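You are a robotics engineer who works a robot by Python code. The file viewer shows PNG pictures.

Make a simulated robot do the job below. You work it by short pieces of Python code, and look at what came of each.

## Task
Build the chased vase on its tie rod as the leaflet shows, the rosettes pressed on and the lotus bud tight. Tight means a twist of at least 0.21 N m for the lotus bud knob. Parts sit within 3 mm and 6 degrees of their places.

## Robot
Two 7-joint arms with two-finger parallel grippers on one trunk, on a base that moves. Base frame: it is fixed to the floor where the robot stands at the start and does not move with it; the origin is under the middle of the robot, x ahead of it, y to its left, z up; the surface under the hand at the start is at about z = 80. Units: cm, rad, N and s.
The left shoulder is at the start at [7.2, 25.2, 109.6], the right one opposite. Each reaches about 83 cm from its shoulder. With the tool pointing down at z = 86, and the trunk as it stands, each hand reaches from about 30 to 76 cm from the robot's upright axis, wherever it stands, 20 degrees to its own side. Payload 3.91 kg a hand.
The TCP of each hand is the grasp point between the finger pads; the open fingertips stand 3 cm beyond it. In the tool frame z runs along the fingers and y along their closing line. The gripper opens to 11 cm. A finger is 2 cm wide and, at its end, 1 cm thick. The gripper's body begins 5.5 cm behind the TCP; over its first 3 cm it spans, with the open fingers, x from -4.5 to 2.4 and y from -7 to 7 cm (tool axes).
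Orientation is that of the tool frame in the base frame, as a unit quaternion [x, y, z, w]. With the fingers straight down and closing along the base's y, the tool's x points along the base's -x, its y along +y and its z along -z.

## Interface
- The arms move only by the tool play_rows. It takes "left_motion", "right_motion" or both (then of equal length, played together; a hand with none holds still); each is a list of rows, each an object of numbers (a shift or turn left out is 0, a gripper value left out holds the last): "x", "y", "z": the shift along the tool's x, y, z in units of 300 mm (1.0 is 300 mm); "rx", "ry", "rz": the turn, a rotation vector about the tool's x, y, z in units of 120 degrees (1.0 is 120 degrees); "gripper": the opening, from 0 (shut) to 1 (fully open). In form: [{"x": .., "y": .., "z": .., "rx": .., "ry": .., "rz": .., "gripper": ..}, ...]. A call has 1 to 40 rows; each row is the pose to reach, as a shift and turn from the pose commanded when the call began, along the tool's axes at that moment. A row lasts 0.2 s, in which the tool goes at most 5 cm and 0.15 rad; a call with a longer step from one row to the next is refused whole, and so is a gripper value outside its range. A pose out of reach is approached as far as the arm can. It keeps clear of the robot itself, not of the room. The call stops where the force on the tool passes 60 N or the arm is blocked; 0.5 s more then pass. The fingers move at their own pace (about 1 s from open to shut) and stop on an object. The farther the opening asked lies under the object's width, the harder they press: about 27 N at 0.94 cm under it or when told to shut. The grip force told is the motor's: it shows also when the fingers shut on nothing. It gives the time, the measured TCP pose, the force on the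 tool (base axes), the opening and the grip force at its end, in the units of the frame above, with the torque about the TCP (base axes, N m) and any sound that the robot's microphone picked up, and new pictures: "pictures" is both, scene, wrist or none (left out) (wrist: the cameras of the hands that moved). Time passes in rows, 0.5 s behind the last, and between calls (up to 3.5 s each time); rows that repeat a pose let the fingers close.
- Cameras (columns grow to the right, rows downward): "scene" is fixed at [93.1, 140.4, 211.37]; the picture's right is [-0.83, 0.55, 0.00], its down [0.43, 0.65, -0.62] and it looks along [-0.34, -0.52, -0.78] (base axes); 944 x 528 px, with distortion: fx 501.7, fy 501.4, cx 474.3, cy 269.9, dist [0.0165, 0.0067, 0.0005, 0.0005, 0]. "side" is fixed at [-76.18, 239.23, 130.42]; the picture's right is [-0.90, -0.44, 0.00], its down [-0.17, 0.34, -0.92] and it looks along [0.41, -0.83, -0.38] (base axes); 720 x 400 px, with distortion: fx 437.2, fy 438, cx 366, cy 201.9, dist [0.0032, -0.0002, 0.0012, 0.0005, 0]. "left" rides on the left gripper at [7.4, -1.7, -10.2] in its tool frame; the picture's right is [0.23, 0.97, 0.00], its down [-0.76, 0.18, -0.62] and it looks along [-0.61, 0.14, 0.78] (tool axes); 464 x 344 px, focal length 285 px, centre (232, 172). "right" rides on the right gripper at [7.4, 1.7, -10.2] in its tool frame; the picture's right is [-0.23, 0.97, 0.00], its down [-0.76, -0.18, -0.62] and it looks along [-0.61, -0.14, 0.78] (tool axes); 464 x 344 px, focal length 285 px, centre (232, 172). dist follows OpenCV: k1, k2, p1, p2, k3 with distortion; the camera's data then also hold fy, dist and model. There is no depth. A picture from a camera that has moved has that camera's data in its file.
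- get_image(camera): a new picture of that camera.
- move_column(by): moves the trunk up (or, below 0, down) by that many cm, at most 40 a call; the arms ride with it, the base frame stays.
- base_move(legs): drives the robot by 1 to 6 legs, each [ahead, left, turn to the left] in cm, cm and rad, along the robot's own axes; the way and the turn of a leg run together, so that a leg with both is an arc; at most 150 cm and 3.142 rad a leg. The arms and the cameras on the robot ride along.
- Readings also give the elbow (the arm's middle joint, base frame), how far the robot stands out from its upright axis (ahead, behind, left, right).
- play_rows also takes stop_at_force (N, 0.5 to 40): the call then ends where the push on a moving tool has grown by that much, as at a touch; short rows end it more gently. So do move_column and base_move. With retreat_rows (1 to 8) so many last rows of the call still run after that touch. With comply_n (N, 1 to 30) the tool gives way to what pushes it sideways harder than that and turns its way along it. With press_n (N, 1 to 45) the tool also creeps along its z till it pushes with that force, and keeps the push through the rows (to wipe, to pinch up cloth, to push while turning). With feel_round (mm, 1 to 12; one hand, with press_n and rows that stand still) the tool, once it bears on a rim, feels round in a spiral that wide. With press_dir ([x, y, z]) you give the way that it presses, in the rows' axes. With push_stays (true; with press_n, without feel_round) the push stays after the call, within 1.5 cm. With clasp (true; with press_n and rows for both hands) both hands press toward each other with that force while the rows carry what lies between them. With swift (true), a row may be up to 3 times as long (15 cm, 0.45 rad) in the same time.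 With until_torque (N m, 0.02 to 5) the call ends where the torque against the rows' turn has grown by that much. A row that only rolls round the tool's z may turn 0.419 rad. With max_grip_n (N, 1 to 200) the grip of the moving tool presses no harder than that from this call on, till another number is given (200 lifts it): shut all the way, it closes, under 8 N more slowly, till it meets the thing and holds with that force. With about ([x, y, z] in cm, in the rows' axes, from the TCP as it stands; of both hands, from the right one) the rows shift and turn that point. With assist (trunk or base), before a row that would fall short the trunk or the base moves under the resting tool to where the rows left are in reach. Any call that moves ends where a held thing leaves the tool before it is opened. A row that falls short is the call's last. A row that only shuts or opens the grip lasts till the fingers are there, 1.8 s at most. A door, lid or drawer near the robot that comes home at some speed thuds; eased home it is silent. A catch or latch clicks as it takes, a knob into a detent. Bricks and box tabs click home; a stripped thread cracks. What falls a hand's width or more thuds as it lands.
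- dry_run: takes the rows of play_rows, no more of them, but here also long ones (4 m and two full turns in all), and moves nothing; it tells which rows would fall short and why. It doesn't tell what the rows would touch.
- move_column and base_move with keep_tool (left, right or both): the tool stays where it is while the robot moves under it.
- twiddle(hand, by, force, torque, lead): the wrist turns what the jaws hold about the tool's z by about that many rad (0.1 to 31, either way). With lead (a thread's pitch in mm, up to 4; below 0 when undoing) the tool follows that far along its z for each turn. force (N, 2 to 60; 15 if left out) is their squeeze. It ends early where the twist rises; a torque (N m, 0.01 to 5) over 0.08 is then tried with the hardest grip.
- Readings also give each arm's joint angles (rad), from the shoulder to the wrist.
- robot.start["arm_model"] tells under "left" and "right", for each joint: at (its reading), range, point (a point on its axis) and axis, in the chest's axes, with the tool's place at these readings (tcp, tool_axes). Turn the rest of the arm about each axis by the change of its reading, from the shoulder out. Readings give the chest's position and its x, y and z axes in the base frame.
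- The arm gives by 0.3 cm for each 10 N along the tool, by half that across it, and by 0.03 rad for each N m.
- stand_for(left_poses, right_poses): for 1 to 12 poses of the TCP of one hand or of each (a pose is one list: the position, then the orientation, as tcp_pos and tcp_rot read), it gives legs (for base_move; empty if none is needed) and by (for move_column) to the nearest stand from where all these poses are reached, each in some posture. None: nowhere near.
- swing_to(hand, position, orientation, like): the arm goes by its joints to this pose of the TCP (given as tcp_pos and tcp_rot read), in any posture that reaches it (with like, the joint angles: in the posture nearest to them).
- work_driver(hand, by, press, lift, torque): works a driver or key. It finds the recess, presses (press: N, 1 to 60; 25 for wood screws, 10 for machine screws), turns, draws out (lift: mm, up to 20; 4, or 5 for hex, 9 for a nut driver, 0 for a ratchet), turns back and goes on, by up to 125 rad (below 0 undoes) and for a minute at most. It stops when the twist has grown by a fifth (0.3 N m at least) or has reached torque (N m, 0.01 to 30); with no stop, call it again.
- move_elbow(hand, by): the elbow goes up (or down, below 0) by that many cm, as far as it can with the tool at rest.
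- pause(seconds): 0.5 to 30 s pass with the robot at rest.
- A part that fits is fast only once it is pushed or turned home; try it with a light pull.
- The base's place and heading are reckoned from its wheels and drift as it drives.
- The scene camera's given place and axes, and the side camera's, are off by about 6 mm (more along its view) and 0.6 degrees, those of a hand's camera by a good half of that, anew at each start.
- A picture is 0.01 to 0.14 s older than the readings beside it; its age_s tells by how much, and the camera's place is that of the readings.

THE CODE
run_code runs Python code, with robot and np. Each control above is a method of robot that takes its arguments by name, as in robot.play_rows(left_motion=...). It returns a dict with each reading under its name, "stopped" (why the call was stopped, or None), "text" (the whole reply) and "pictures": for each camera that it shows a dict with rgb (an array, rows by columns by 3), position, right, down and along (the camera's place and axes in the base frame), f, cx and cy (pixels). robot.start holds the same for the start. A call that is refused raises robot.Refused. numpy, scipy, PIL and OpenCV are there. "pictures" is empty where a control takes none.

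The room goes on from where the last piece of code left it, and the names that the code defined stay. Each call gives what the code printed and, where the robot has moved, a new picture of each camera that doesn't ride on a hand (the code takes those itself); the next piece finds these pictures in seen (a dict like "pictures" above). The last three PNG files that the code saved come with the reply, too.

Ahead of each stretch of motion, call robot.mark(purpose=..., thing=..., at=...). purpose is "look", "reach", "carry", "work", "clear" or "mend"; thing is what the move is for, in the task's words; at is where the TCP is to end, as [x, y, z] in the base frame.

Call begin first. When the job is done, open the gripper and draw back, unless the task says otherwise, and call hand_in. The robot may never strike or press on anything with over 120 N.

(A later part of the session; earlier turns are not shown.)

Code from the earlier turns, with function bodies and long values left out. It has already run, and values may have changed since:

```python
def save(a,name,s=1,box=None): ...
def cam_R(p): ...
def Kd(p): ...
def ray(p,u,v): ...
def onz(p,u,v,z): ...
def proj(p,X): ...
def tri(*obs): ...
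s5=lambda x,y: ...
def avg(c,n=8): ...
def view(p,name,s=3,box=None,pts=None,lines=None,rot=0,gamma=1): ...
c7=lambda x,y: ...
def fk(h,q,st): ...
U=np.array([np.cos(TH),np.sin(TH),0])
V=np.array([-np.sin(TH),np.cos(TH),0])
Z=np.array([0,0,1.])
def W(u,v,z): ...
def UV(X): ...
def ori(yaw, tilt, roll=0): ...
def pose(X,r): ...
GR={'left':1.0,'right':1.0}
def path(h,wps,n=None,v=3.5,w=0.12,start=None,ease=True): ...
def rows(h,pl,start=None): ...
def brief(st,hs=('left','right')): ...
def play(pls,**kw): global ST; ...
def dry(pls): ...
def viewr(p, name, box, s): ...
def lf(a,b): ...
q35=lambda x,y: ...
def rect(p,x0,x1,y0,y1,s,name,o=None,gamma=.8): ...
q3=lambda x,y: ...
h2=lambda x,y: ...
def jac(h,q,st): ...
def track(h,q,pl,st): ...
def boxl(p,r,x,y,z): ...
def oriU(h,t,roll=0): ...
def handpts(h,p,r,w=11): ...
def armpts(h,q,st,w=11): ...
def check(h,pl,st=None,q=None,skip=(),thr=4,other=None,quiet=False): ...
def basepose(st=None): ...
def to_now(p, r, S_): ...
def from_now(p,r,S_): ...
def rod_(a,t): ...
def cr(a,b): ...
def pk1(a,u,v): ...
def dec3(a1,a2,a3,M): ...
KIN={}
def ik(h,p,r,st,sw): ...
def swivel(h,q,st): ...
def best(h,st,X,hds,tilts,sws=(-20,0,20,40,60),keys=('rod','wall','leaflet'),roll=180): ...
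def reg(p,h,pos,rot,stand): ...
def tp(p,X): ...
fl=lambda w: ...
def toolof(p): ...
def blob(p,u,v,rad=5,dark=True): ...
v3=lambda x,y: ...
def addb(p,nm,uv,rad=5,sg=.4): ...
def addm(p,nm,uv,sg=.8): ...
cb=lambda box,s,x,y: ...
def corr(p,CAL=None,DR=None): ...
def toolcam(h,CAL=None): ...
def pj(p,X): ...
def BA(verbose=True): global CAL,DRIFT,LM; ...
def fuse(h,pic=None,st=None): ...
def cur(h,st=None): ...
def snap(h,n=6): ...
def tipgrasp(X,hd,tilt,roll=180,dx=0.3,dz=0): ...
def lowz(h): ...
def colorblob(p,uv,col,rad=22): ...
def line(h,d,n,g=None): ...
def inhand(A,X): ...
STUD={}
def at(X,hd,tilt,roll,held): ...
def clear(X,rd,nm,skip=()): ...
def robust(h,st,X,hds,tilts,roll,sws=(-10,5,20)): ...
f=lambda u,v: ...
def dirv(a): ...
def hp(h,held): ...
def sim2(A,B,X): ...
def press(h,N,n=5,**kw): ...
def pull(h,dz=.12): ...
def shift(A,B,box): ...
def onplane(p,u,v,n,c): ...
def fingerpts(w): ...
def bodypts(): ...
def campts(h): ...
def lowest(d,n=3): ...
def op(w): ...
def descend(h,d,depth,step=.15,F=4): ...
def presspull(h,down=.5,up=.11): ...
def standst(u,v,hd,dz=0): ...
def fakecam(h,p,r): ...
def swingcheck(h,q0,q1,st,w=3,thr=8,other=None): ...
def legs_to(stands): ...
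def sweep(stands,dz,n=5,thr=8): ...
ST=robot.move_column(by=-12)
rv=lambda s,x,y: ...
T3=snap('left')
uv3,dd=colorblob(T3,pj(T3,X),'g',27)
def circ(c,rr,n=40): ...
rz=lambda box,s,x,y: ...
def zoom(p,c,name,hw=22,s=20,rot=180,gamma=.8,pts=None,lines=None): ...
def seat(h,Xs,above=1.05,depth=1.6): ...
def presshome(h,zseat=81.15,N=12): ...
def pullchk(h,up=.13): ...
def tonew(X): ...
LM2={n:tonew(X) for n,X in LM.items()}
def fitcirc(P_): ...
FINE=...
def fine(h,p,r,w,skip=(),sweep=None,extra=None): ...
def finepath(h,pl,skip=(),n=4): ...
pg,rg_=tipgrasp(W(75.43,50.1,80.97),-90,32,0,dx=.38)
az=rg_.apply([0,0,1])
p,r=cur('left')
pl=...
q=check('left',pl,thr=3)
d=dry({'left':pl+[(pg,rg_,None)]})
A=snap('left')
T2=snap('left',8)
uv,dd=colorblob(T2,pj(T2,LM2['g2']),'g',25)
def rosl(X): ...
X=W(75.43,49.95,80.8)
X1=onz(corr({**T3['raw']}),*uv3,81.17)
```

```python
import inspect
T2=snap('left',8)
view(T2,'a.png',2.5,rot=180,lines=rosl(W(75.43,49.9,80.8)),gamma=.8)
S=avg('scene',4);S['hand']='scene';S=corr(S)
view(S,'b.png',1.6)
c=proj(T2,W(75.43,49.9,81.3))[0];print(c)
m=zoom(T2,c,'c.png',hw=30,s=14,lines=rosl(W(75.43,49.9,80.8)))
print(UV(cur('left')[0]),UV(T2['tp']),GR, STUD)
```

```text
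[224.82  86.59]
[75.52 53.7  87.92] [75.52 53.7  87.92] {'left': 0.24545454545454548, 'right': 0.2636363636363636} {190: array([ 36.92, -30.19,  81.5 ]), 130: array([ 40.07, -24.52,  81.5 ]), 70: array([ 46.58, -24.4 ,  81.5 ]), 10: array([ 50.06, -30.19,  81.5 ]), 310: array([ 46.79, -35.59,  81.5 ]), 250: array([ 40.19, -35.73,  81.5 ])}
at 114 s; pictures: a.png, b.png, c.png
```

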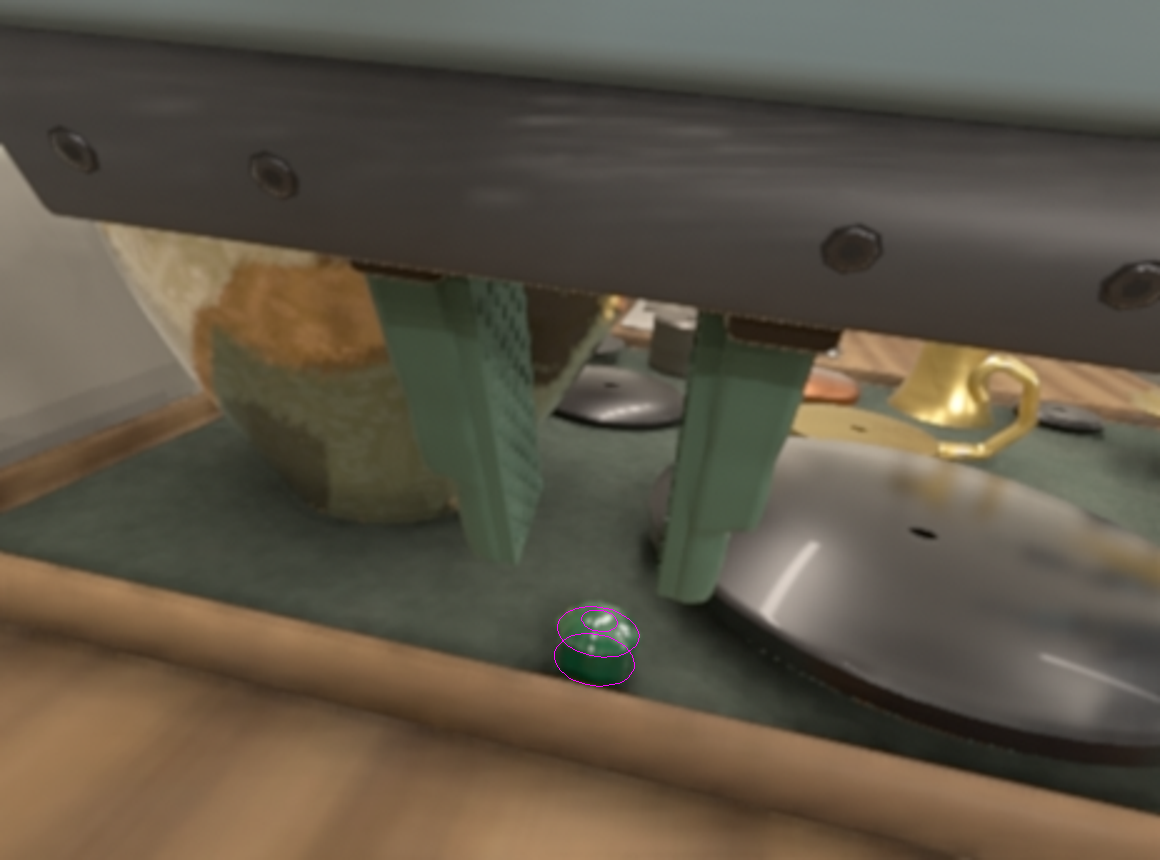

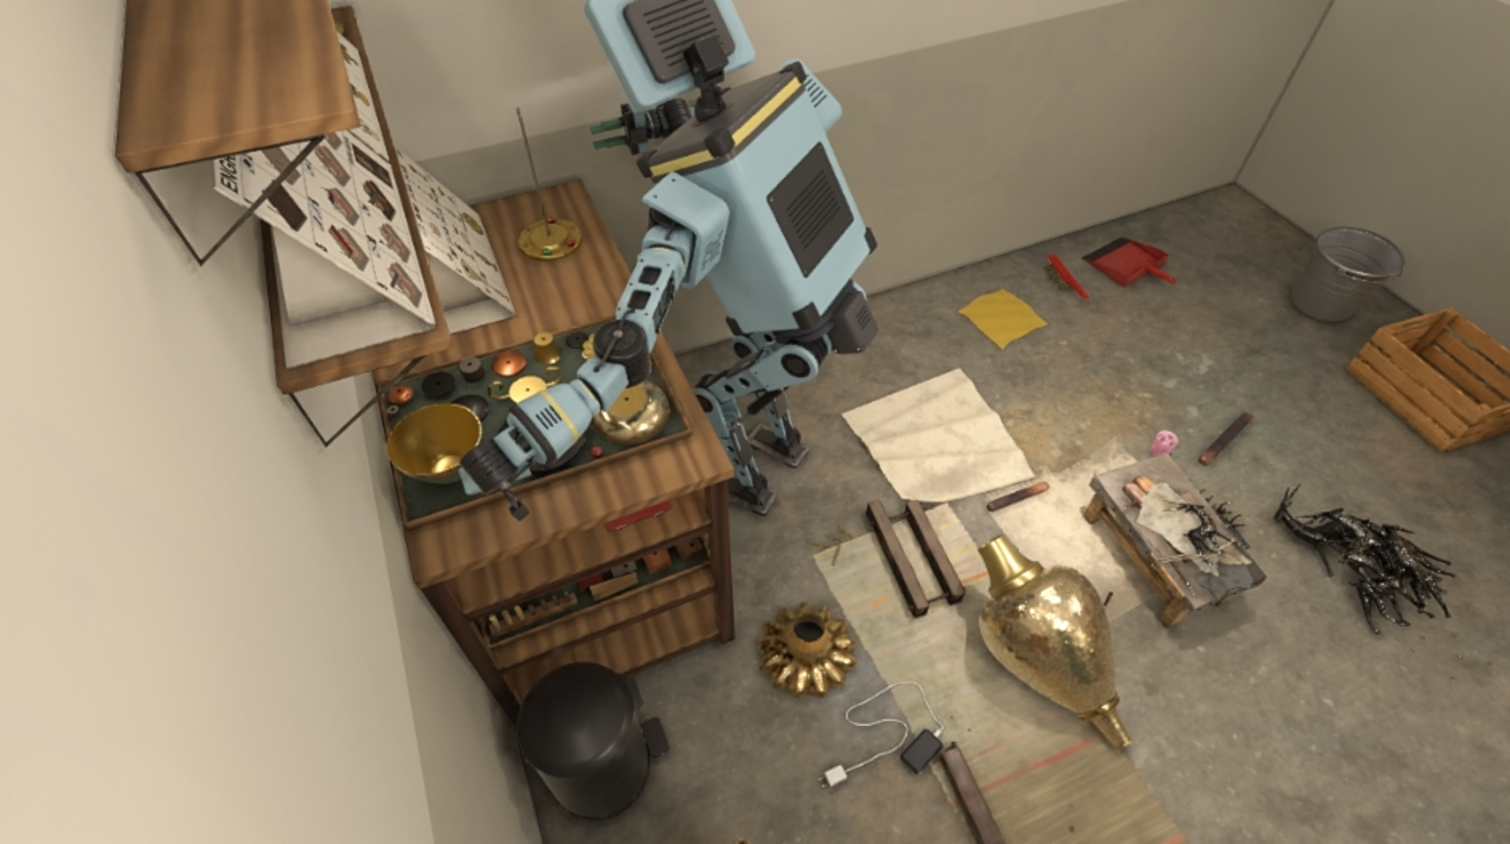

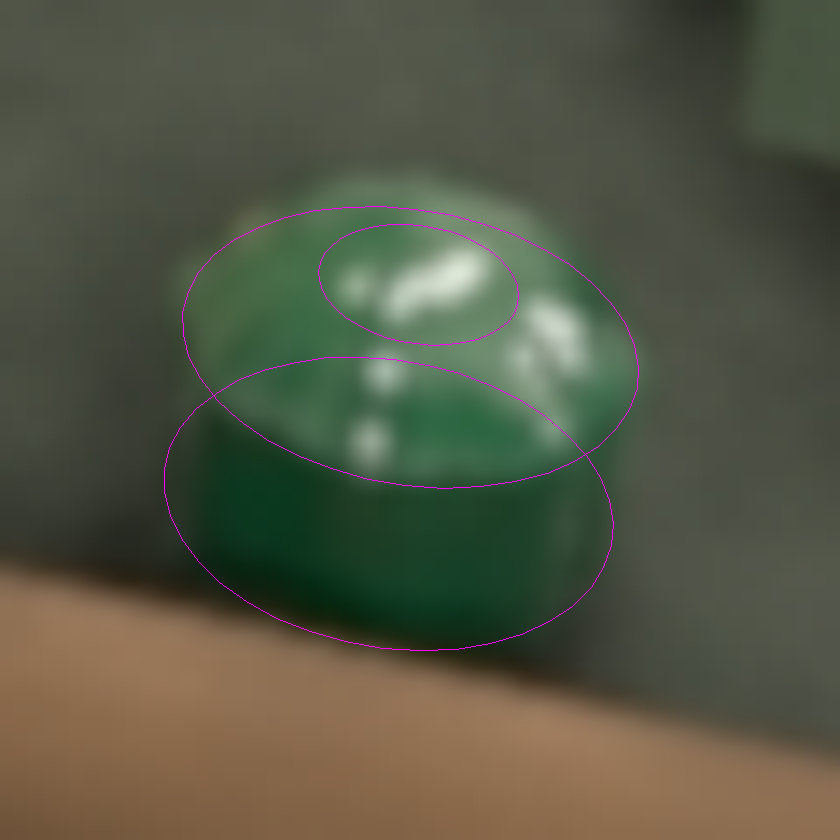

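```python
G2=W(75.43,49.85,80.8)
pg,rg_=tipgrasp(W(75.43,49.85,80.97),-90,32,0,dx=.38)
az=rg_.apply([0,0,1])
pl=path('left',[(pg-az*2.2,rg_),(pg,rg_)],v=1.0)
finepath('left',pl,skip=('g2',),n=5)
check('left',pl,thr=3)
print(UV(pg),len(pl))
```

```text
[('trayrim', (0.54, 5)), ('bigblk', (0.84, 6)), ('bowl', (1.3, 6)), ('back', (12.5, 0)), ('dome', (14.7, 6))]
left n 7 err 0.01 0.000 q [ 2.4   2.03 -1.9   0.82  2.06 -1.59 -1.86] margin 0.31 j6 dq 0.04 elb [ 47.  51. 104.] {'table': (1.5, 'finger', 6), 'bigblk': (1.9, 'finger', 6), 'bowl': (1.6, 'finger', 6)}
[75.43 51.02 83.99] 7
at 114 s; pictures: none, as the robot has not moved
```

```python
robot.mark(purpose='reach',thing='green rosette',at=pg.tolist())
play({'left':pl},stop_at_force=5)
A=snap('left');print(lowz('left'))
c=proj(A,G2+.5*Z)[0]
m=zoom(A,c,'a.png',hw=60,s=7,lines=rosl(G2))
print(inhand(A,G2))
```

```text
t 117.3 stopped: stopped in row 7 (left hand): the force on the tool changed by as much as was asked; the commanded pose now lies on the row's line, as far along as the tool got
left pos [83.07 37.23 84.03] uv [75.43 50.96 84.03] F [0.3, -0.5, 0.2] M [-0.03, -0.01, -0.01] w 2.71 g 0.1 elbow uv [ 46.62  50.91 104.5 ] q [2.4, 2.04, -1.899, 0.84, 2.051, -1.578, -1.848]
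  > left joints allow a turn about the tool's z of: [1.047, -5.061]
  > stopped in row 7 (left hand): the force on the tool changed by as much as was asked; the commanded pose now lies on the row's line, as far along as the tool got
80.95584426228936
[0.7  0.05 3.3 ]
at 117 s; pictures: scene, side, a.png
```

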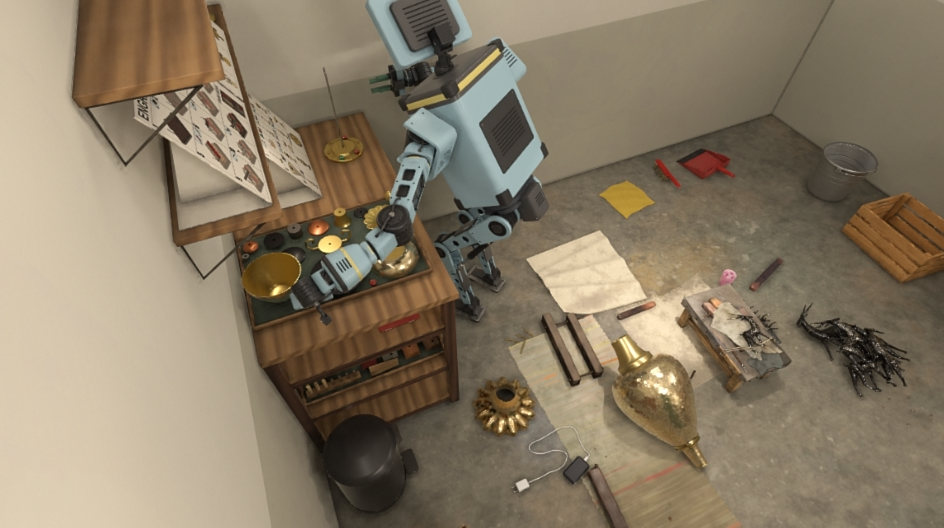

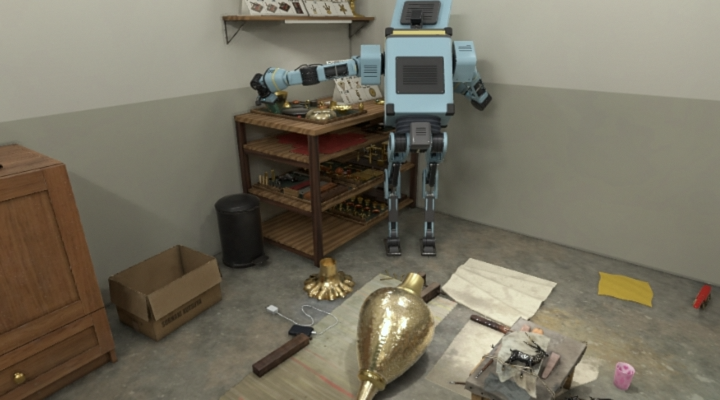

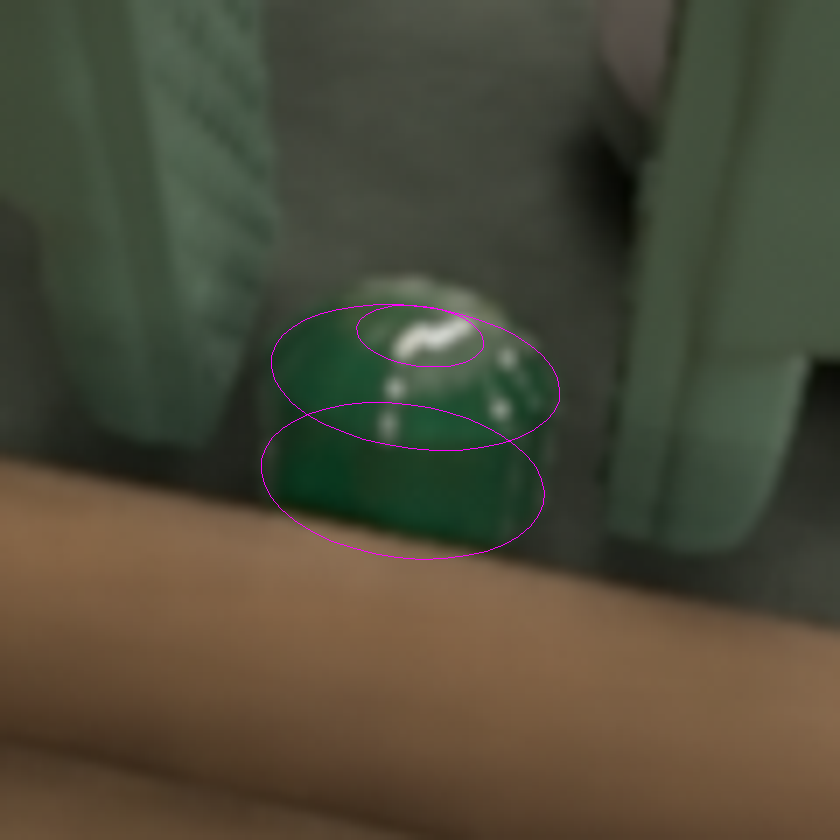

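```python
p,r=cur('left')
play({'left':[(p+.03*Z,r,0.0)]},max_grip_n=200)
A=snap('left');print(lowz('left'))
m=zoom(A,proj(A,G2+.5*Z)[0],'a.png',hw=60,s=7,lines=rosl(G2))
held=inhand(A,G2);held[1]=0;print(held)
```

```text
t 118.0 stopped: None
left pos [83.07 37.24 84.03] uv [75.43 50.97 84.03] F [-0.5, -0.7, 0.4] M [0.0, -0.03, 0.02] w 2.01 g 27.6 elbow uv [ 46.62  50.91 104.5 ] q [2.4, 2.04, -1.899, 0.84, 2.051, -1.578, -1.848]
  > left joints allow a turn about the tool's z of: [1.047, -5.061]
80.95824041908273
[0.7  0.   3.31]
at 118 s; pictures: scene, side, a.png
```

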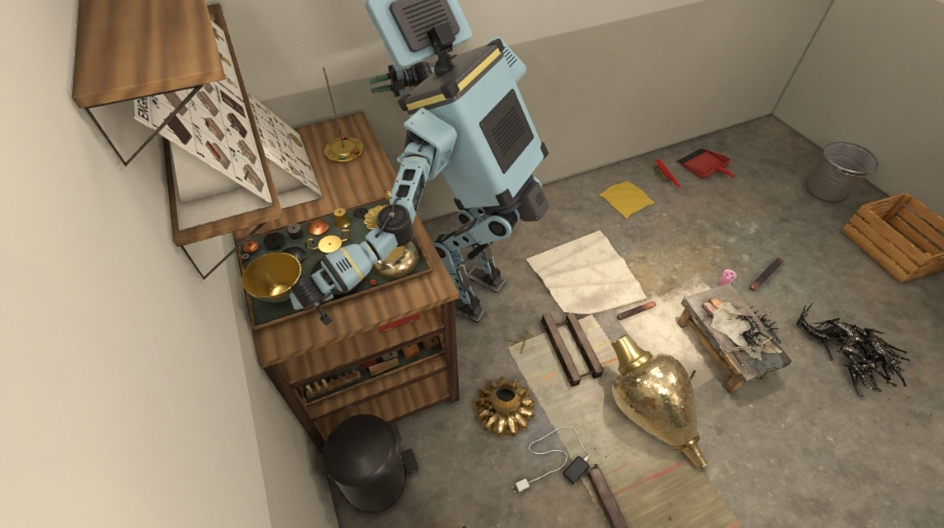

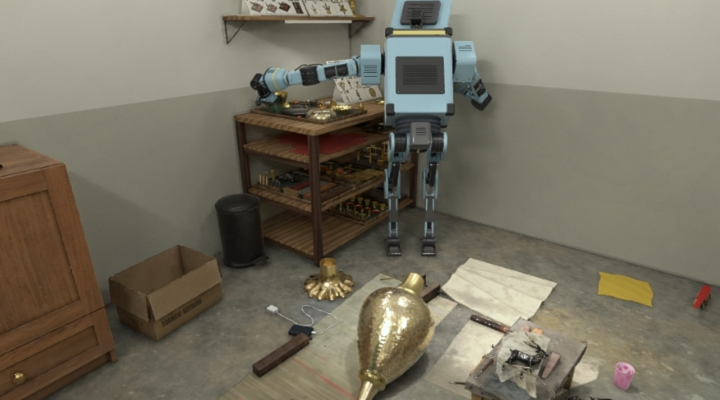

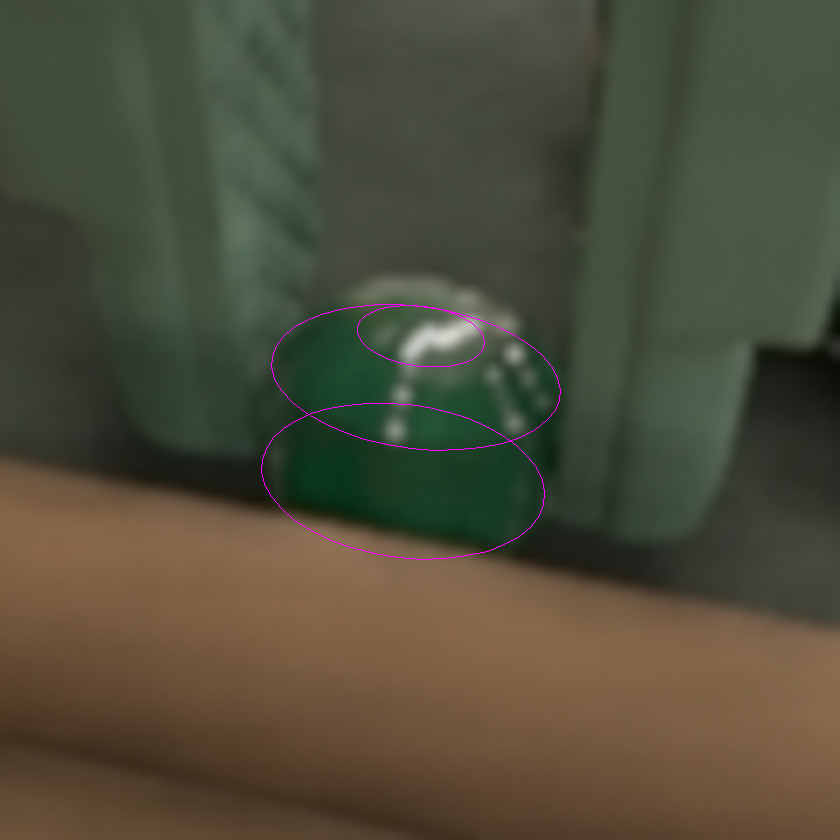

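```python
S190=W(41.6,-23.4,81.17)
p0,r0=cur('left');az=r0.apply([0,0,1])
pa,ra=at(S190+2.6*Z,-27,32,0,held)
print(UV(pa))
wps=[(p0-az*1.0+1.2*Z,r0),(p0-az*5+1.5*Z+W(-1.5,0,0),r0),(W(66,48,95),oriU(-85,32,0)),(W(50,20,96),oriU(-60,32,0)),(W(40,-10,93),oriU(-35,32,0)),(pa+2*Z-W(1,-1.5,0),ra),(pa,ra)]
plL=path('left',wps,v=4.2)
print(len(plL))
finepath('left',plL,skip=('g2',),n=5)
pr,rr=cur('right')
for cand in [(W(29.1,-25.5,110.5),oriU(-3,88,-90)),(W(29.1,-27,111),oriU(0,88,-90)),(W(30,-30,108),oriU(8,88,-90))]:
    plR=path('right',[cand],n=len(plL))
    qR=check('right',plR,thr=8)
    st2=dict(ST);st2['right_joint angles']=qR
    qL=check('left',plL,thr=6,other=armpts('right',qR,ST))
print(dry({'left':plL,'right':plR}))
```

```text
[ 40.57 -22.87  86.95]
25
[('trayrim', (1.02, 0)), ('bowl', (1.51, 0)), ('bigblk', (2.34, 0)), ('h1', (7.93, 9)), ('dish', (8.42, 10))]
right n 25 err 0.00 0.000 q [ 1.35  0.52 -0.66  2.42  0.6  -0.99 -1.01] margin 0.09 j4 dq 0.01 elb [-10. -35.  90.] {'wall': (3.7, 'elbow', 23)}
left n 25 err 13.14 0.024 q [ 2.19  0.32 -1.84  1.92  1.07 -1.59  2.11] margin 0.02 j6 dq 1.21 elb [ 54.   1. 111.] {'rod': (5.7, 'finger', 24), 'table': (0.8, 'elbow', 12), 'dome': (-0.3, 'elbow', 12), 'bigblk': (3.6, 'finger', 0), 'bowl': (2.1, 'rail', 0), 'other': (2.4, 'wrist/finger', 24)}
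right n 25 err 0.00 0.000 q [ 1.39  0.59 -0.65  2.37  0.74 -0.88 -1.07] margin 0.11 j4 dq 0.01 elb [-12. -36.  92.] {'wall': (2.6, 'elbow', 23)}
left n 25 err 13.14 0.024 q [ 2.19  0.32 -1.84  1.92  1.07 -1.59  2.11] margin 0.02 j6 dq 1.21 elb [ 54.   1. 111.] {'rod': (5.7, 'finger', 24), 'table': (0.8, 'elbow', 12), 'dome': (-0.3, 'elbow', 12), 'bigblk': (3.6, 'finger', 0), 'bowl': (2.1, 'rail', 0), 'other': (3.8, 'wrist/finger', 24)}
right n 25 err 0.01 0.000 q [ 1.44  0.75 -0.79  2.2   1.08 -0.54 -1.35] margin 0.11 j4 dq 0.03 elb [-16. -37.  95.] {'wall': (1.4, 'elbow', 23)}
left n 25 err 13.14 0.024 q [ 2.19  0.32 -1.84  1.92  1.07 -1.59  2.11] margin 0.02 j6 dq 1.21 elb [ 54.   1. 111.] {'rod': (5.7, 'finger', 24), 'table': (0.8, 'elbow', 12), 'dome': (-0.3, 'elbow', 12), 'bigblk': (3.6, 'finger', 0), 'bowl': (2.1, 'rail', 0)}
left hand would fall short: row 9, 10, 11, 12, 13, 14, 15, 16, 17, 18, 19, 20, 21, 22, 23, 24, 25 (row 9: joint 2, 6 at its end (1 is at the shoulder); short by 3.3 cm and 0.035 rad; another posture of the arm reaches the last pose; with assist the robot looks for a place from which the rows are in reach)
at 118 s; pictures: scene, side
```

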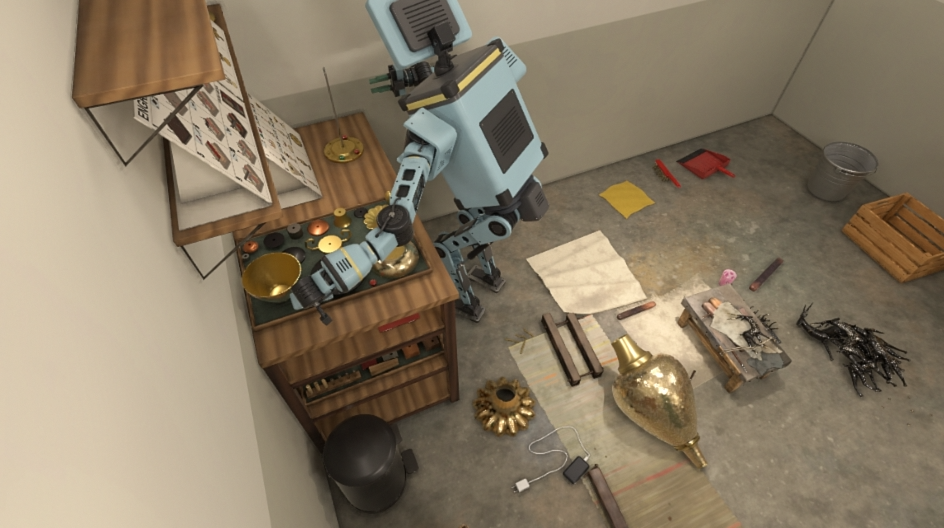

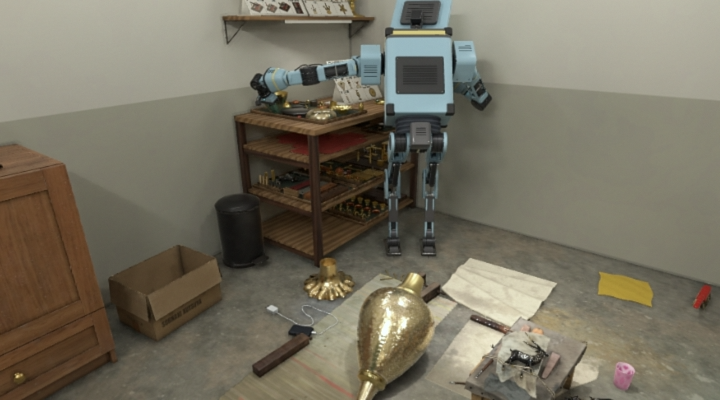

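```python
print(KIN['left']['wl'],UV(jac('left',ST['left_joint angles'],ST)[3][1]),swivel('left',ST['left_joint angles'],ST))
def trk(h,pl,step=2,q=None,st=None):
    st=st or ST
    for i,(qq,e,er) in enumerate(track(h,q if q is not None else ST[h+'_joint angles'],pl,st)):
        if i%step==0 or i==len(pl)-1:
            pt=jac(h,qq,st)[3];print(i,UV(pl[i][0]).round(0),qq.round(2),'sw %.0f d %.0f e %.1f'%(swivel(h,qq,st),np.linalg.norm(pt[5]-pt[1]),e),UV(pt[3]).round(0))
wps=[(p0-az*1.0+1.2*Z,r0),(p0-az*5+1.5*Z+W(-1.5,0,0),r0),(W(70,46,96),oriU(-80,28,0)),(W(68,22,97),oriU(-65,25,0)),(W(56,0,95),oriU(-50,28,0)),(W(42,-14,92),oriU(-35,32,0)),(pa+2*Z-W(1,-1.5,0),ra),(pa,ra)]
plL=path('left',wps,v=4.2)
trk('left',plL);finepath('left',plL,skip=('g2',),n=5)
plR=path('right',[(W(29.1,-25.5,110.5),oriU(-3,88,-90))],n=len(plL))
qR=check('right',plR,thr=8)
qL=check('left',plL,thr=6,other=armpts('right',qR,ST))
print(dry({'left':plL,'right':plR}))
```

```text
[ -0.   0. -19.] [ 28.51  22.88 108.92] 0.27007498404506597
0 [75. 51. 85.] [ 2.37  2.04 -1.84  0.83  2.05 -1.61 -1.84] sw -1 d 61 e 0.0 [ 46.  51. 105.]
2 [73. 53. 91.] [ 2.22  2.12 -1.6   0.94  2.02 -1.69 -1.75] sw -5 d 60 e 0.0 [ 44.  53. 107.]
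4 [70. 47. 96.] [ 2.13  2.3  -1.46  1.46  2.01 -1.57 -1.29] sw -7 d 52 e 0.0 [ 38.  55. 109.]
6 [69. 39. 97.] [ 2.11  2.33 -1.44  1.74  1.98 -1.43 -0.97] sw -5 d 46 e 0.0 [ 37.  55. 109.]
8 [69. 31. 97.] [ 2.05  2.25 -1.4   1.95  1.9  -1.3  -0.61] sw -3 d 41 e 0.0 [ 40.  54. 110.]
10 [68. 22. 97.] [ 1.99  2.11 -1.34  2.1   1.78 -1.23 -0.23] sw -1 d 37 e 0.0 [ 44.  52. 111.]
12 [66. 15. 97.] [ 1.95  1.97 -1.29  2.24  1.63 -1.19  0.17] sw -1 d 33 e 0.0 [ 48.  50. 111.]
14 [61.  8. 96.] [ 1.92  1.77 -1.25  2.38  1.43 -1.25  0.62] sw -2 d 30 e 0.0 [ 53.  45. 111.]
16 [57.  1. 95.] [ 1.91  1.48 -1.24  2.45  1.24 -1.41  1.04] sw -4 d 27 e 0.0 [ 58.  38. 109.]
18 [51. -5. 94.] [ 1.91  1.14 -1.28  2.48  1.1  -1.64  1.42] sw -7 d 27 e 0.0 [ 62.  27. 107.]
20 [ 45. -10.  93.] [ 1.92  0.79 -1.36  2.42  1.   -1.86  1.75] sw -9 d 28 e 0.0 [ 61.  15. 105.]
22 [ 41. -17.  91.] [ 1.9   0.5  -1.42  2.2   0.93 -1.95  1.92] sw -10 d 34 e 0.0 [ 57.   7. 103.]
24 [ 40. -22.  88.] [ 1.87  0.35 -1.48  1.95  0.85 -1.9   1.93] sw -10 d 41 e 0.0 [ 54.   3. 102.]
25 [ 41. -23.  87.] [ 1.86  0.35 -1.49  1.92  0.83 -1.86  1.92] sw -10 d 42 e 0.0 [ 54.   3. 101.]
[('trayrim', (1.01, 0)), ('bowl', (1.49, 0)), ('bigblk', (2.32, 0)), ('h2', (8.23, 8)), ('neck', (9.31, 12))]
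right n 26 err 0.00 0.000 q [ 1.35  0.52 -0.66  2.42  0.6  -0.99 -1.01] margin 0.09 j4 dq 0.01 elb [-10. -35.  90.] {'wall': (3.7, 'elbow', 24)}
left n 26 err 0.03 0.000 q [ 1.86  0.35 -1.49  1.92  0.83 -1.86  1.92] margin 0.03 j4 dq 0.28 elb [ 54.   3. 101.] {'rod': (5.7, 'finger', 25), 'table': (2.9, 'finger', 0), 'bigblk': (3.6, 'finger', 0), 'bowl': (2.1, 'rail', 0), 'other': (2.4, 'wrist/finger', 25)}
every row is in reach
at 118 s; pictures: scene, side
```

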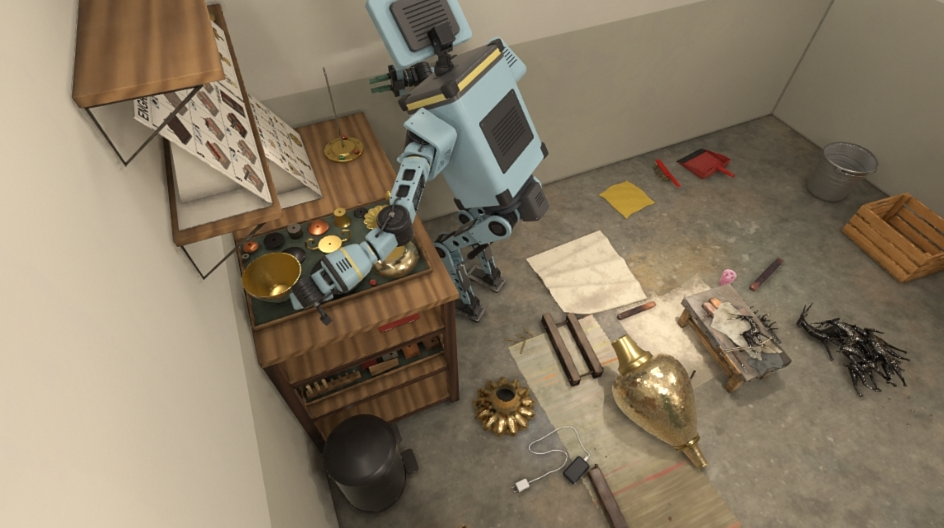

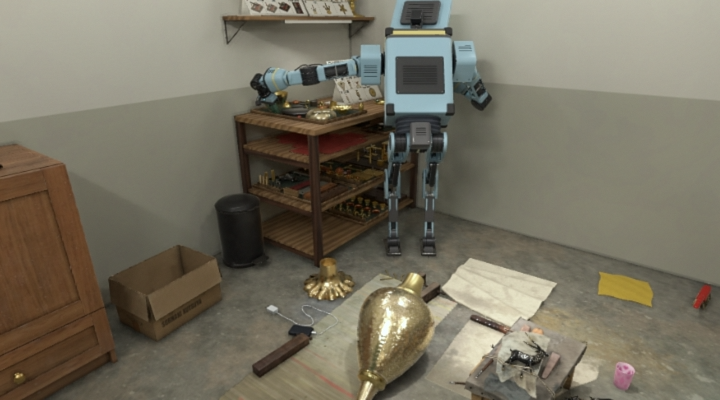

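```python
wr=pr-19*rr.apply([0,0,1]);print(UV(wr))
r2=oriU(-3,106,-90);p2=wr+2.5*Z+19*r2.apply([0,0,1]);print(UV(p2))
wps=[(p0-az*1.0+1.2*Z,r0),(p0-az*5+1.5*Z+W(-1.5,0,0),r0),(W(70,46,95),oriU(-82,26,0)),(W(67,22,95),oriU(-70,18,0)),(W(56,0,94),oriU(-55,18,0)),(W(42.5,-15,91.5),oriU(-35,28,0)),(pa+1.5*Z-W(.5,-1.2,0),ra),(pa,ra)]
plL=path('left',wps,v=4.2)
trk('left',plL,3);finepath('left',plL,skip=('g2',),n=5)
n=len(plL)
plR=path('right',[(p2,r2)],n=14);plR=plR+[plR[-1]]*(n-14)
qR=check('right',plR,thr=8)
qL=check('left',plL,thr=6,other=armpts('right',qR,ST))
print(dry({'left':plL,'right':plR}))
```

```text
[ 10.13 -24.78 103.82]
[ 28.37 -25.73 111.56]
0 [75. 51. 85.] [ 2.37  2.04 -1.84  0.83  2.05 -1.61 -1.84] sw -1 d 61 e 0.0 [ 46.  51. 105.]
3 [71. 50. 94.] [ 2.16  2.24 -1.51  1.26  2.   -1.63 -1.49] sw -6 d 55 e 0.0 [ 40.  54. 108.]
6 [69. 38. 95.] [ 2.09  2.31 -1.46  1.79  1.93 -1.42 -0.95] sw -3 d 45 e 0.0 [ 38.  55. 110.]
9 [68. 25. 95.] [ 1.99  2.12 -1.39  2.06  1.79 -1.31 -0.39] sw -0 d 38 e 0.0 [ 44.  53. 111.]
12 [64. 13. 95.] [ 1.93  1.87 -1.3   2.24  1.62 -1.32  0.2 ] sw -1 d 33 e 0.0 [ 51.  48. 111.]
15 [58.  2. 94.] [ 1.93  1.48 -1.26  2.35  1.43 -1.46  0.81] sw -4 d 30 e 0.0 [ 58.  38. 109.]
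18 [50. -7. 93.] [ 1.94  1.03 -1.32  2.38  1.2  -1.67  1.43] sw -7 d 29 e 0.0 [ 62.  23. 106.]
21 [ 42. -16.  91.] [ 1.93  0.55 -1.43  2.2   1.   -1.87  1.87] sw -9 d 35 e 0.0 [ 58.   8. 104.]
24 [ 41. -23.  87.] [ 1.89  0.35 -1.52  1.92  0.86 -1.84  1.94] sw -8 d 42 e 0.0 [ 54.   3. 102.]
[('trayrim', (1.01, 0)), ('bowl', (1.5, 0)), ('bigblk', (2.34, 0)), ('h2', (6.35, 8)), ('neck', (7.07, 11))]
right n 25 err 0.01 0.000 q [ 1.13  0.47 -0.59  2.42  0.38 -0.64 -1.06] margin 0.09 j4 dq 0.01 elb [-12. -31.  85.] {'wall': (6.8, 'elbow', 0)}
left n 25 err 0.03 0.000 q [ 1.89  0.35 -1.52  1.92  0.86 -1.84  1.94] margin 0.12 j6 dq 0.30 elb [ 54.   3. 102.] {'rod': (5.7, 'finger', 24), 'table': (2.9, 'finger', 0), 'bigblk': (3.6, 'finger', 0), 'bowl': (2.1, 'rail', 0), 'other': (2.6, 'wrist/finger', 24)}
every row is in reach
at 118 s; pictures: scene, side
```

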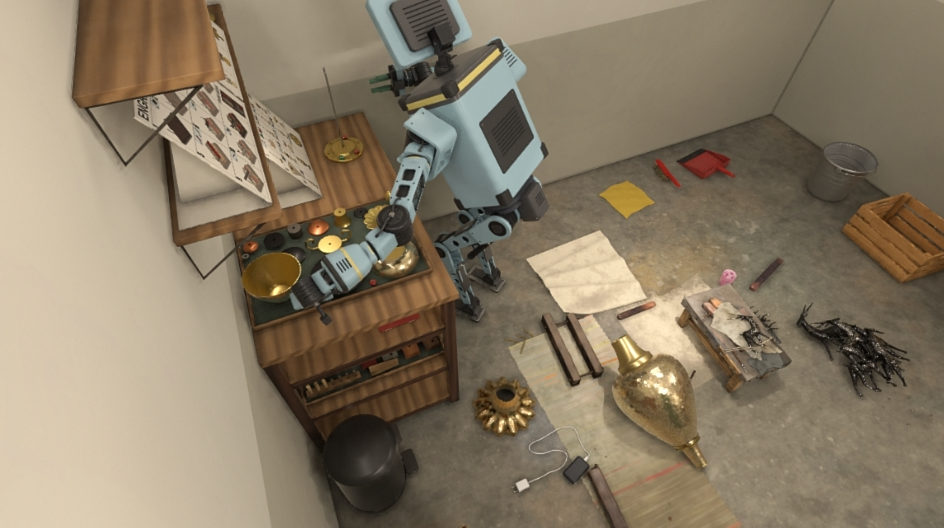

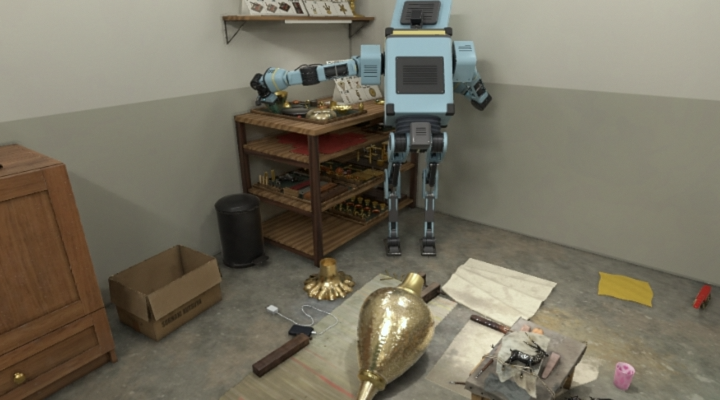

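```python
r2=oriU(-5,110,-90);p2=wr+3*Z+19*r2.apply([0,0,1]);print(UV(p2))
plR=path('right',[(p2,r2)],n=14);plR=plR+[plR[-1]]*(n-14)
qR=check('right',plR,thr=8)
qL=check('left',plL,thr=6,other=armpts('right',qR,ST))
robot.mark(purpose='carry',thing='green rosette',at=pa.tolist())
play({'left':plL,'right':plR})
A=snap('left');B=snap('right')
print(UV(hp('left',held)))
stl=lambda X:[circ(X,.28),circ(X+.63*Z,.28)]
m=zoom(A,proj(A,S190+1*Z)[0],'a.png',hw=60,s=7,lines=rosl(hp('left',held))+stl(S190))
view(A,'b.png',2,rot=180,gamma=.8)
view(B,'c.png',2,rot=-90,gamma=.8)
```

```text
[ 27.91 -26.33 113.32]
right n 25 err 0.01 0.000 q [ 1.12  0.43 -0.56  2.42  0.32 -0.62 -1.05] margin 0.09 j4 dq 0.02 elb [-11. -30.  85.] {'wall': (6.8, 'elbow', 0)}
left n 25 err 0.03 0.000 q [ 1.89  0.35 -1.52  1.92  0.86 -1.84  1.94] margin 0.12 j6 dq 0.30 elb [ 54.   3. 102.] {'rod': (5.7, 'finger', 24), 'table': (2.9, 'finger', 0), 'bigblk': (3.6, 'finger', 0), 'bowl': (2.1, 'rail', 0), 'other': (4.0, 'wrist/finger', 24)}
t 123.4 stopped: None
left pos [ 35.94 -29.28  87.  ] uv [ 40.44 -22.66  87.  ] F [0.8, -0.1, 0.1] M [0.01, 0.0, 0.0] w 2.01 g 27.0 elbow uv [ 54.81   2.38 106.27] q [2.033, 0.349, -1.67, 1.925, 0.972, -1.726, 2.023]
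right pos [ 23.1  -30.69 113.58] uv [ 28.03 -26.26 113.58] F [0.2, 0.1, 0.5] M [-0.07, -0.02, 0.04] w 2.86 g 0.1 elbow uv [-10.59 -30.35  84.88] q [1.127, 0.442, -0.564, 2.417, 0.319, -0.625, -1.037]
  > left joints allow a turn about the tool's z of: [5.236, -1.222]
  > right joints allow a turn about the tool's z of: [2.094, -4.014]
[ 41.39 -23.2   83.87]
at 123 s; pictures: scene, side, a.png, b.png, c.png
```

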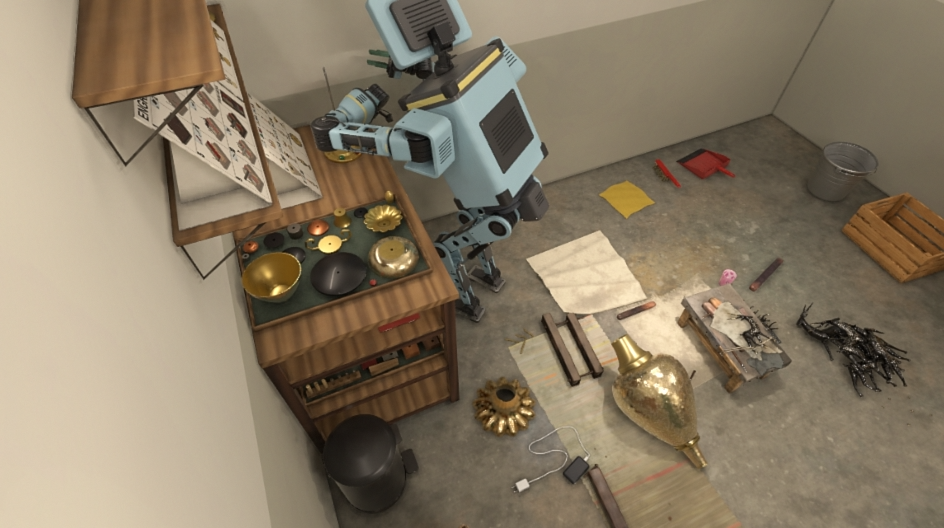

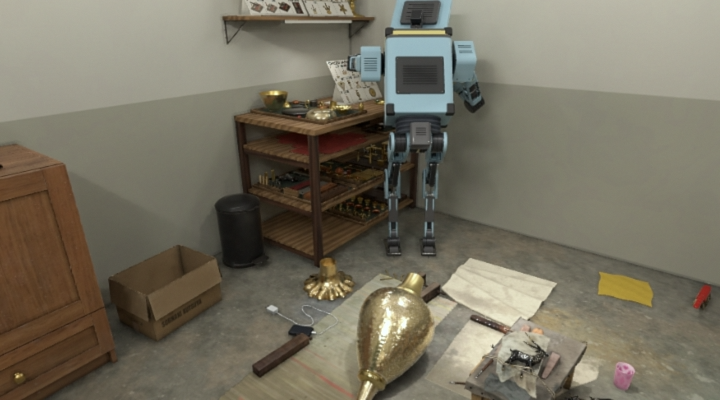

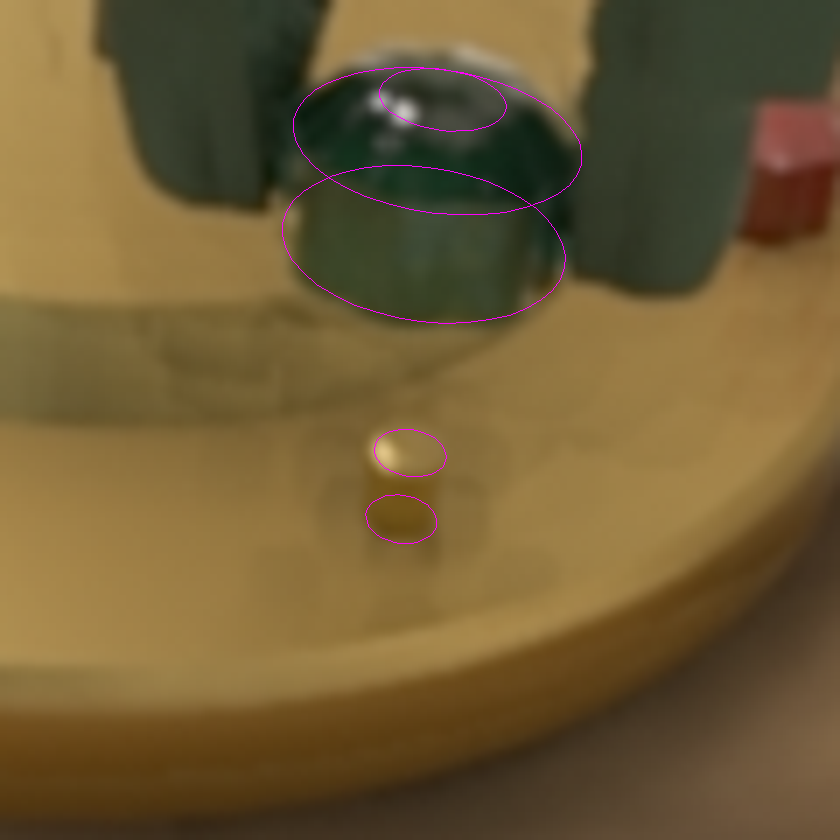

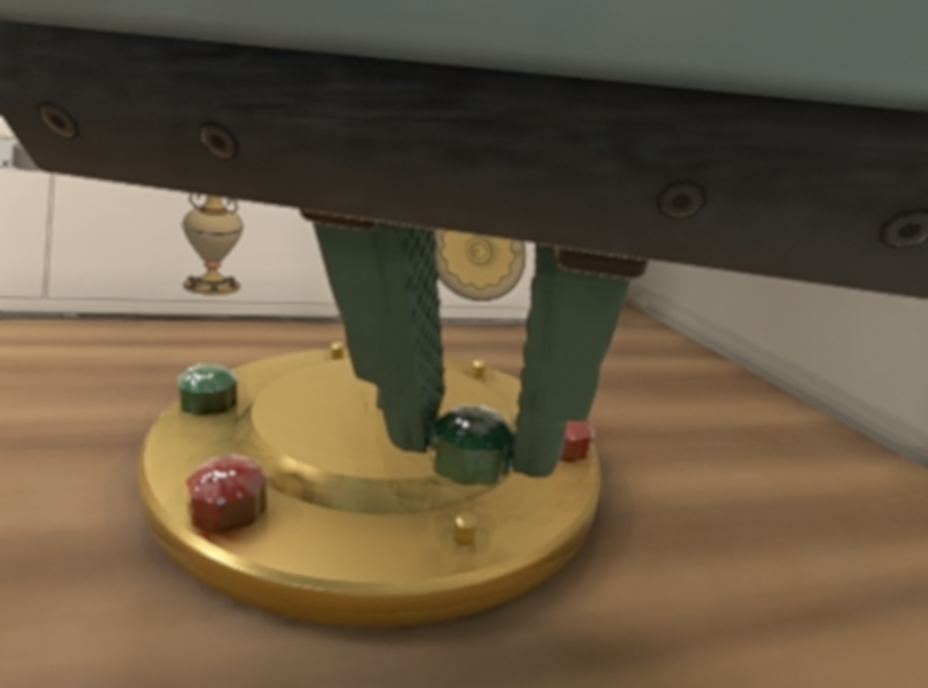

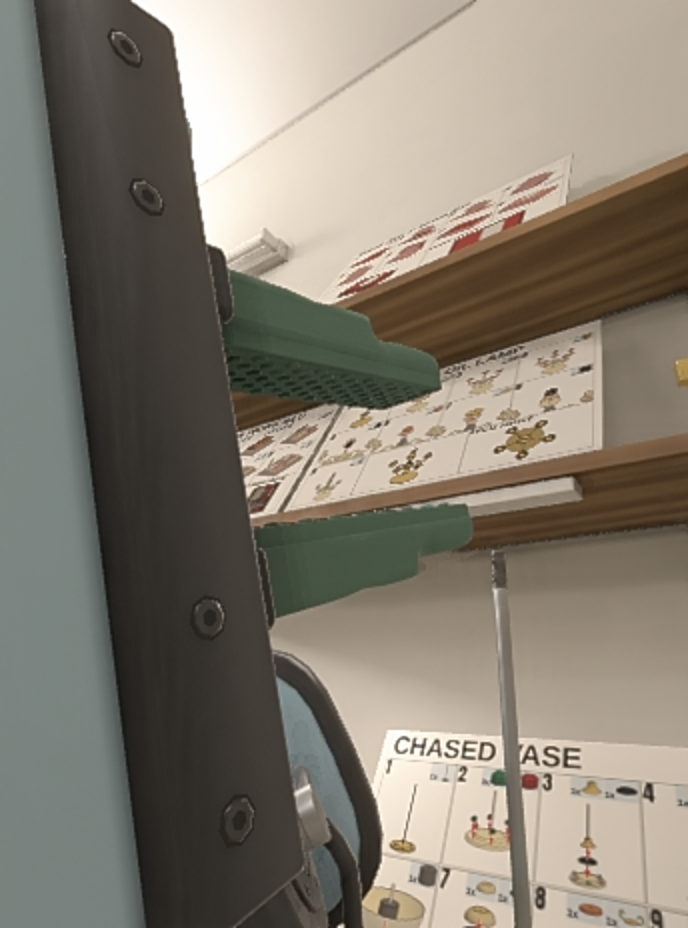

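```python
A190=A
robot.mark(purpose='work',thing='press green rosette onto its stud',at=(S190-cur('left')[1].apply(held)).tolist())
A=seat('left',S190+W(0.0,0.02,0))
m=zoom(A,proj(A,S190+1*Z)[0],'a.png',hw=60,s=7,lines=rosl(S190))
```

```text
t 125.6 stopped: stopped in row 7 (left hand): the force on the tool changed by as much as was asked; the commanded pose now lies on the row's line, as far along as the tool got
left pos [ 35.92 -29.53  84.96] uv [ 40.46 -22.91  84.96] F [-0.3, 0.6, -0.1] M [-0.01, 0.0, 0.03] w 2.01 g 27.5 elbow uv [ 54.5    2.38 105.02] q [1.997, 0.344, -1.691, 1.902, 0.93, -1.702, 2.021]
  > left joints allow a turn about the tool's z of: [5.236, -1.222]
  > stopped in row 7 (left hand): the force on the tool changed by as much as was asked; the commanded pose now lies on the row's line, as far along as the tool got
held at [ 41.47 -23.44  81.79]
at 126 s; pictures: scene, side, a.png
```

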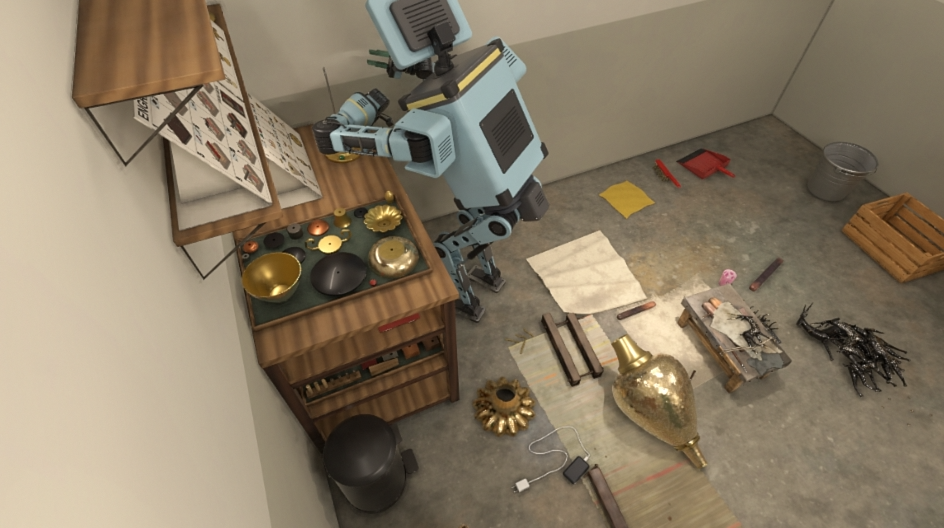

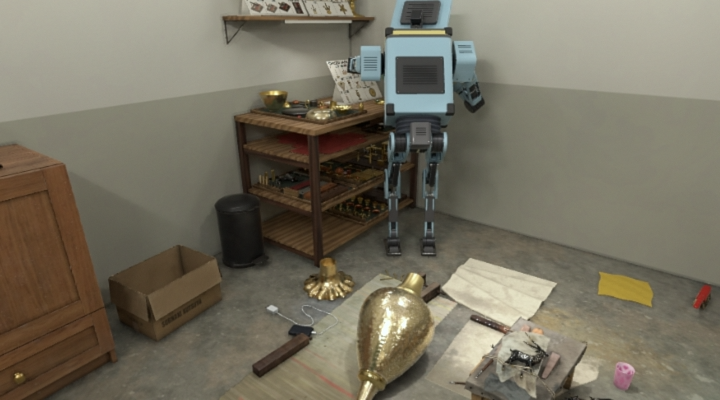

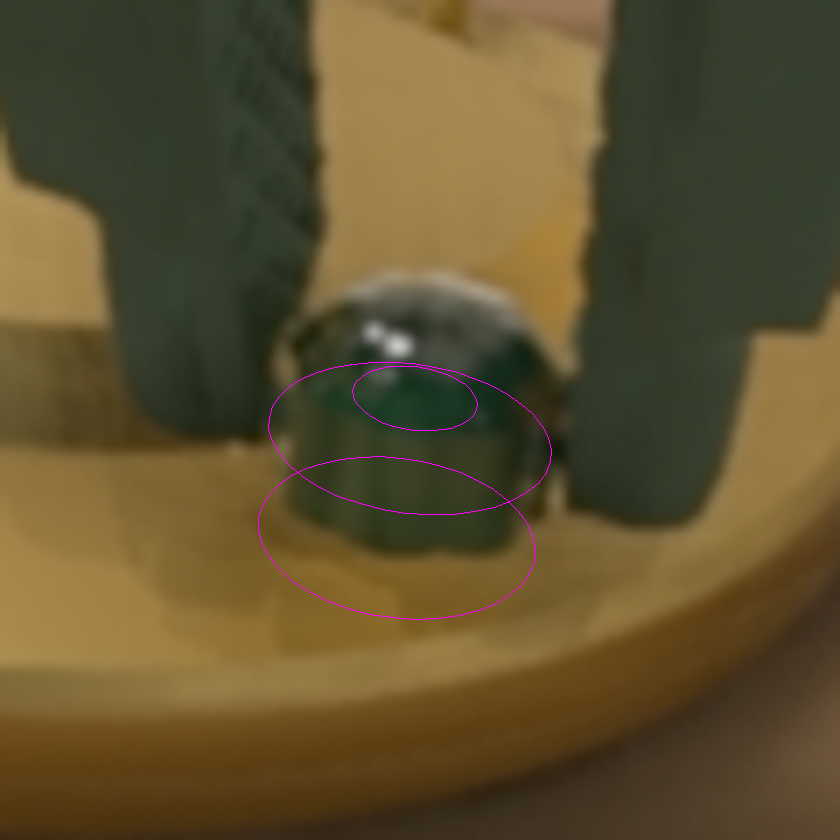

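```python
d=S190+W(0,.02,0)-hp('left',held);print(UV(d))
p,r=cur('left');dd=np.array([d[0],d[1],0])
pl=[(p+dd+.05*Z,r,None)]*2+[(p+dd-.12*(i+1)*Z,r,None) for i in range(8)]
play({'left':pl},stop_at_force=5)
A=snap('left');print('held at',UV(hp('left',held)))
m=zoom(A,proj(A,S190+1*Z)[0],'a.png',hw=60,s=7,lines=rosl(S190))
```

```text
[ 0.13  0.06 -0.62]
t 127.6 stopped: stopped in row 7 (left hand): the force on the tool changed by as much as was asked; the commanded pose now lies on the row's line, as far along as the tool got
left pos [ 36.16 -29.53  84.89] uv [ 40.7  -22.87  84.89] F [-0.4, -0.5, 0.6] M [-0.03, 0.0, 0.0] w 2.01 g 27.6 elbow uv [ 54.64   2.1  105.02] q [1.991, 0.349, -1.695, 1.902, 0.918, -1.7, 2.021]
  > left joints allow a turn about the tool's z of: [5.236, -1.222]
  > stopped in row 7 (left hand): the force on the tool changed by as much as was asked; the commanded pose now lies on the row's line, as far along as the tool got
held at [ 41.73 -23.41  81.7 ]
at 128 s; pictures: scene, side, a.png
```

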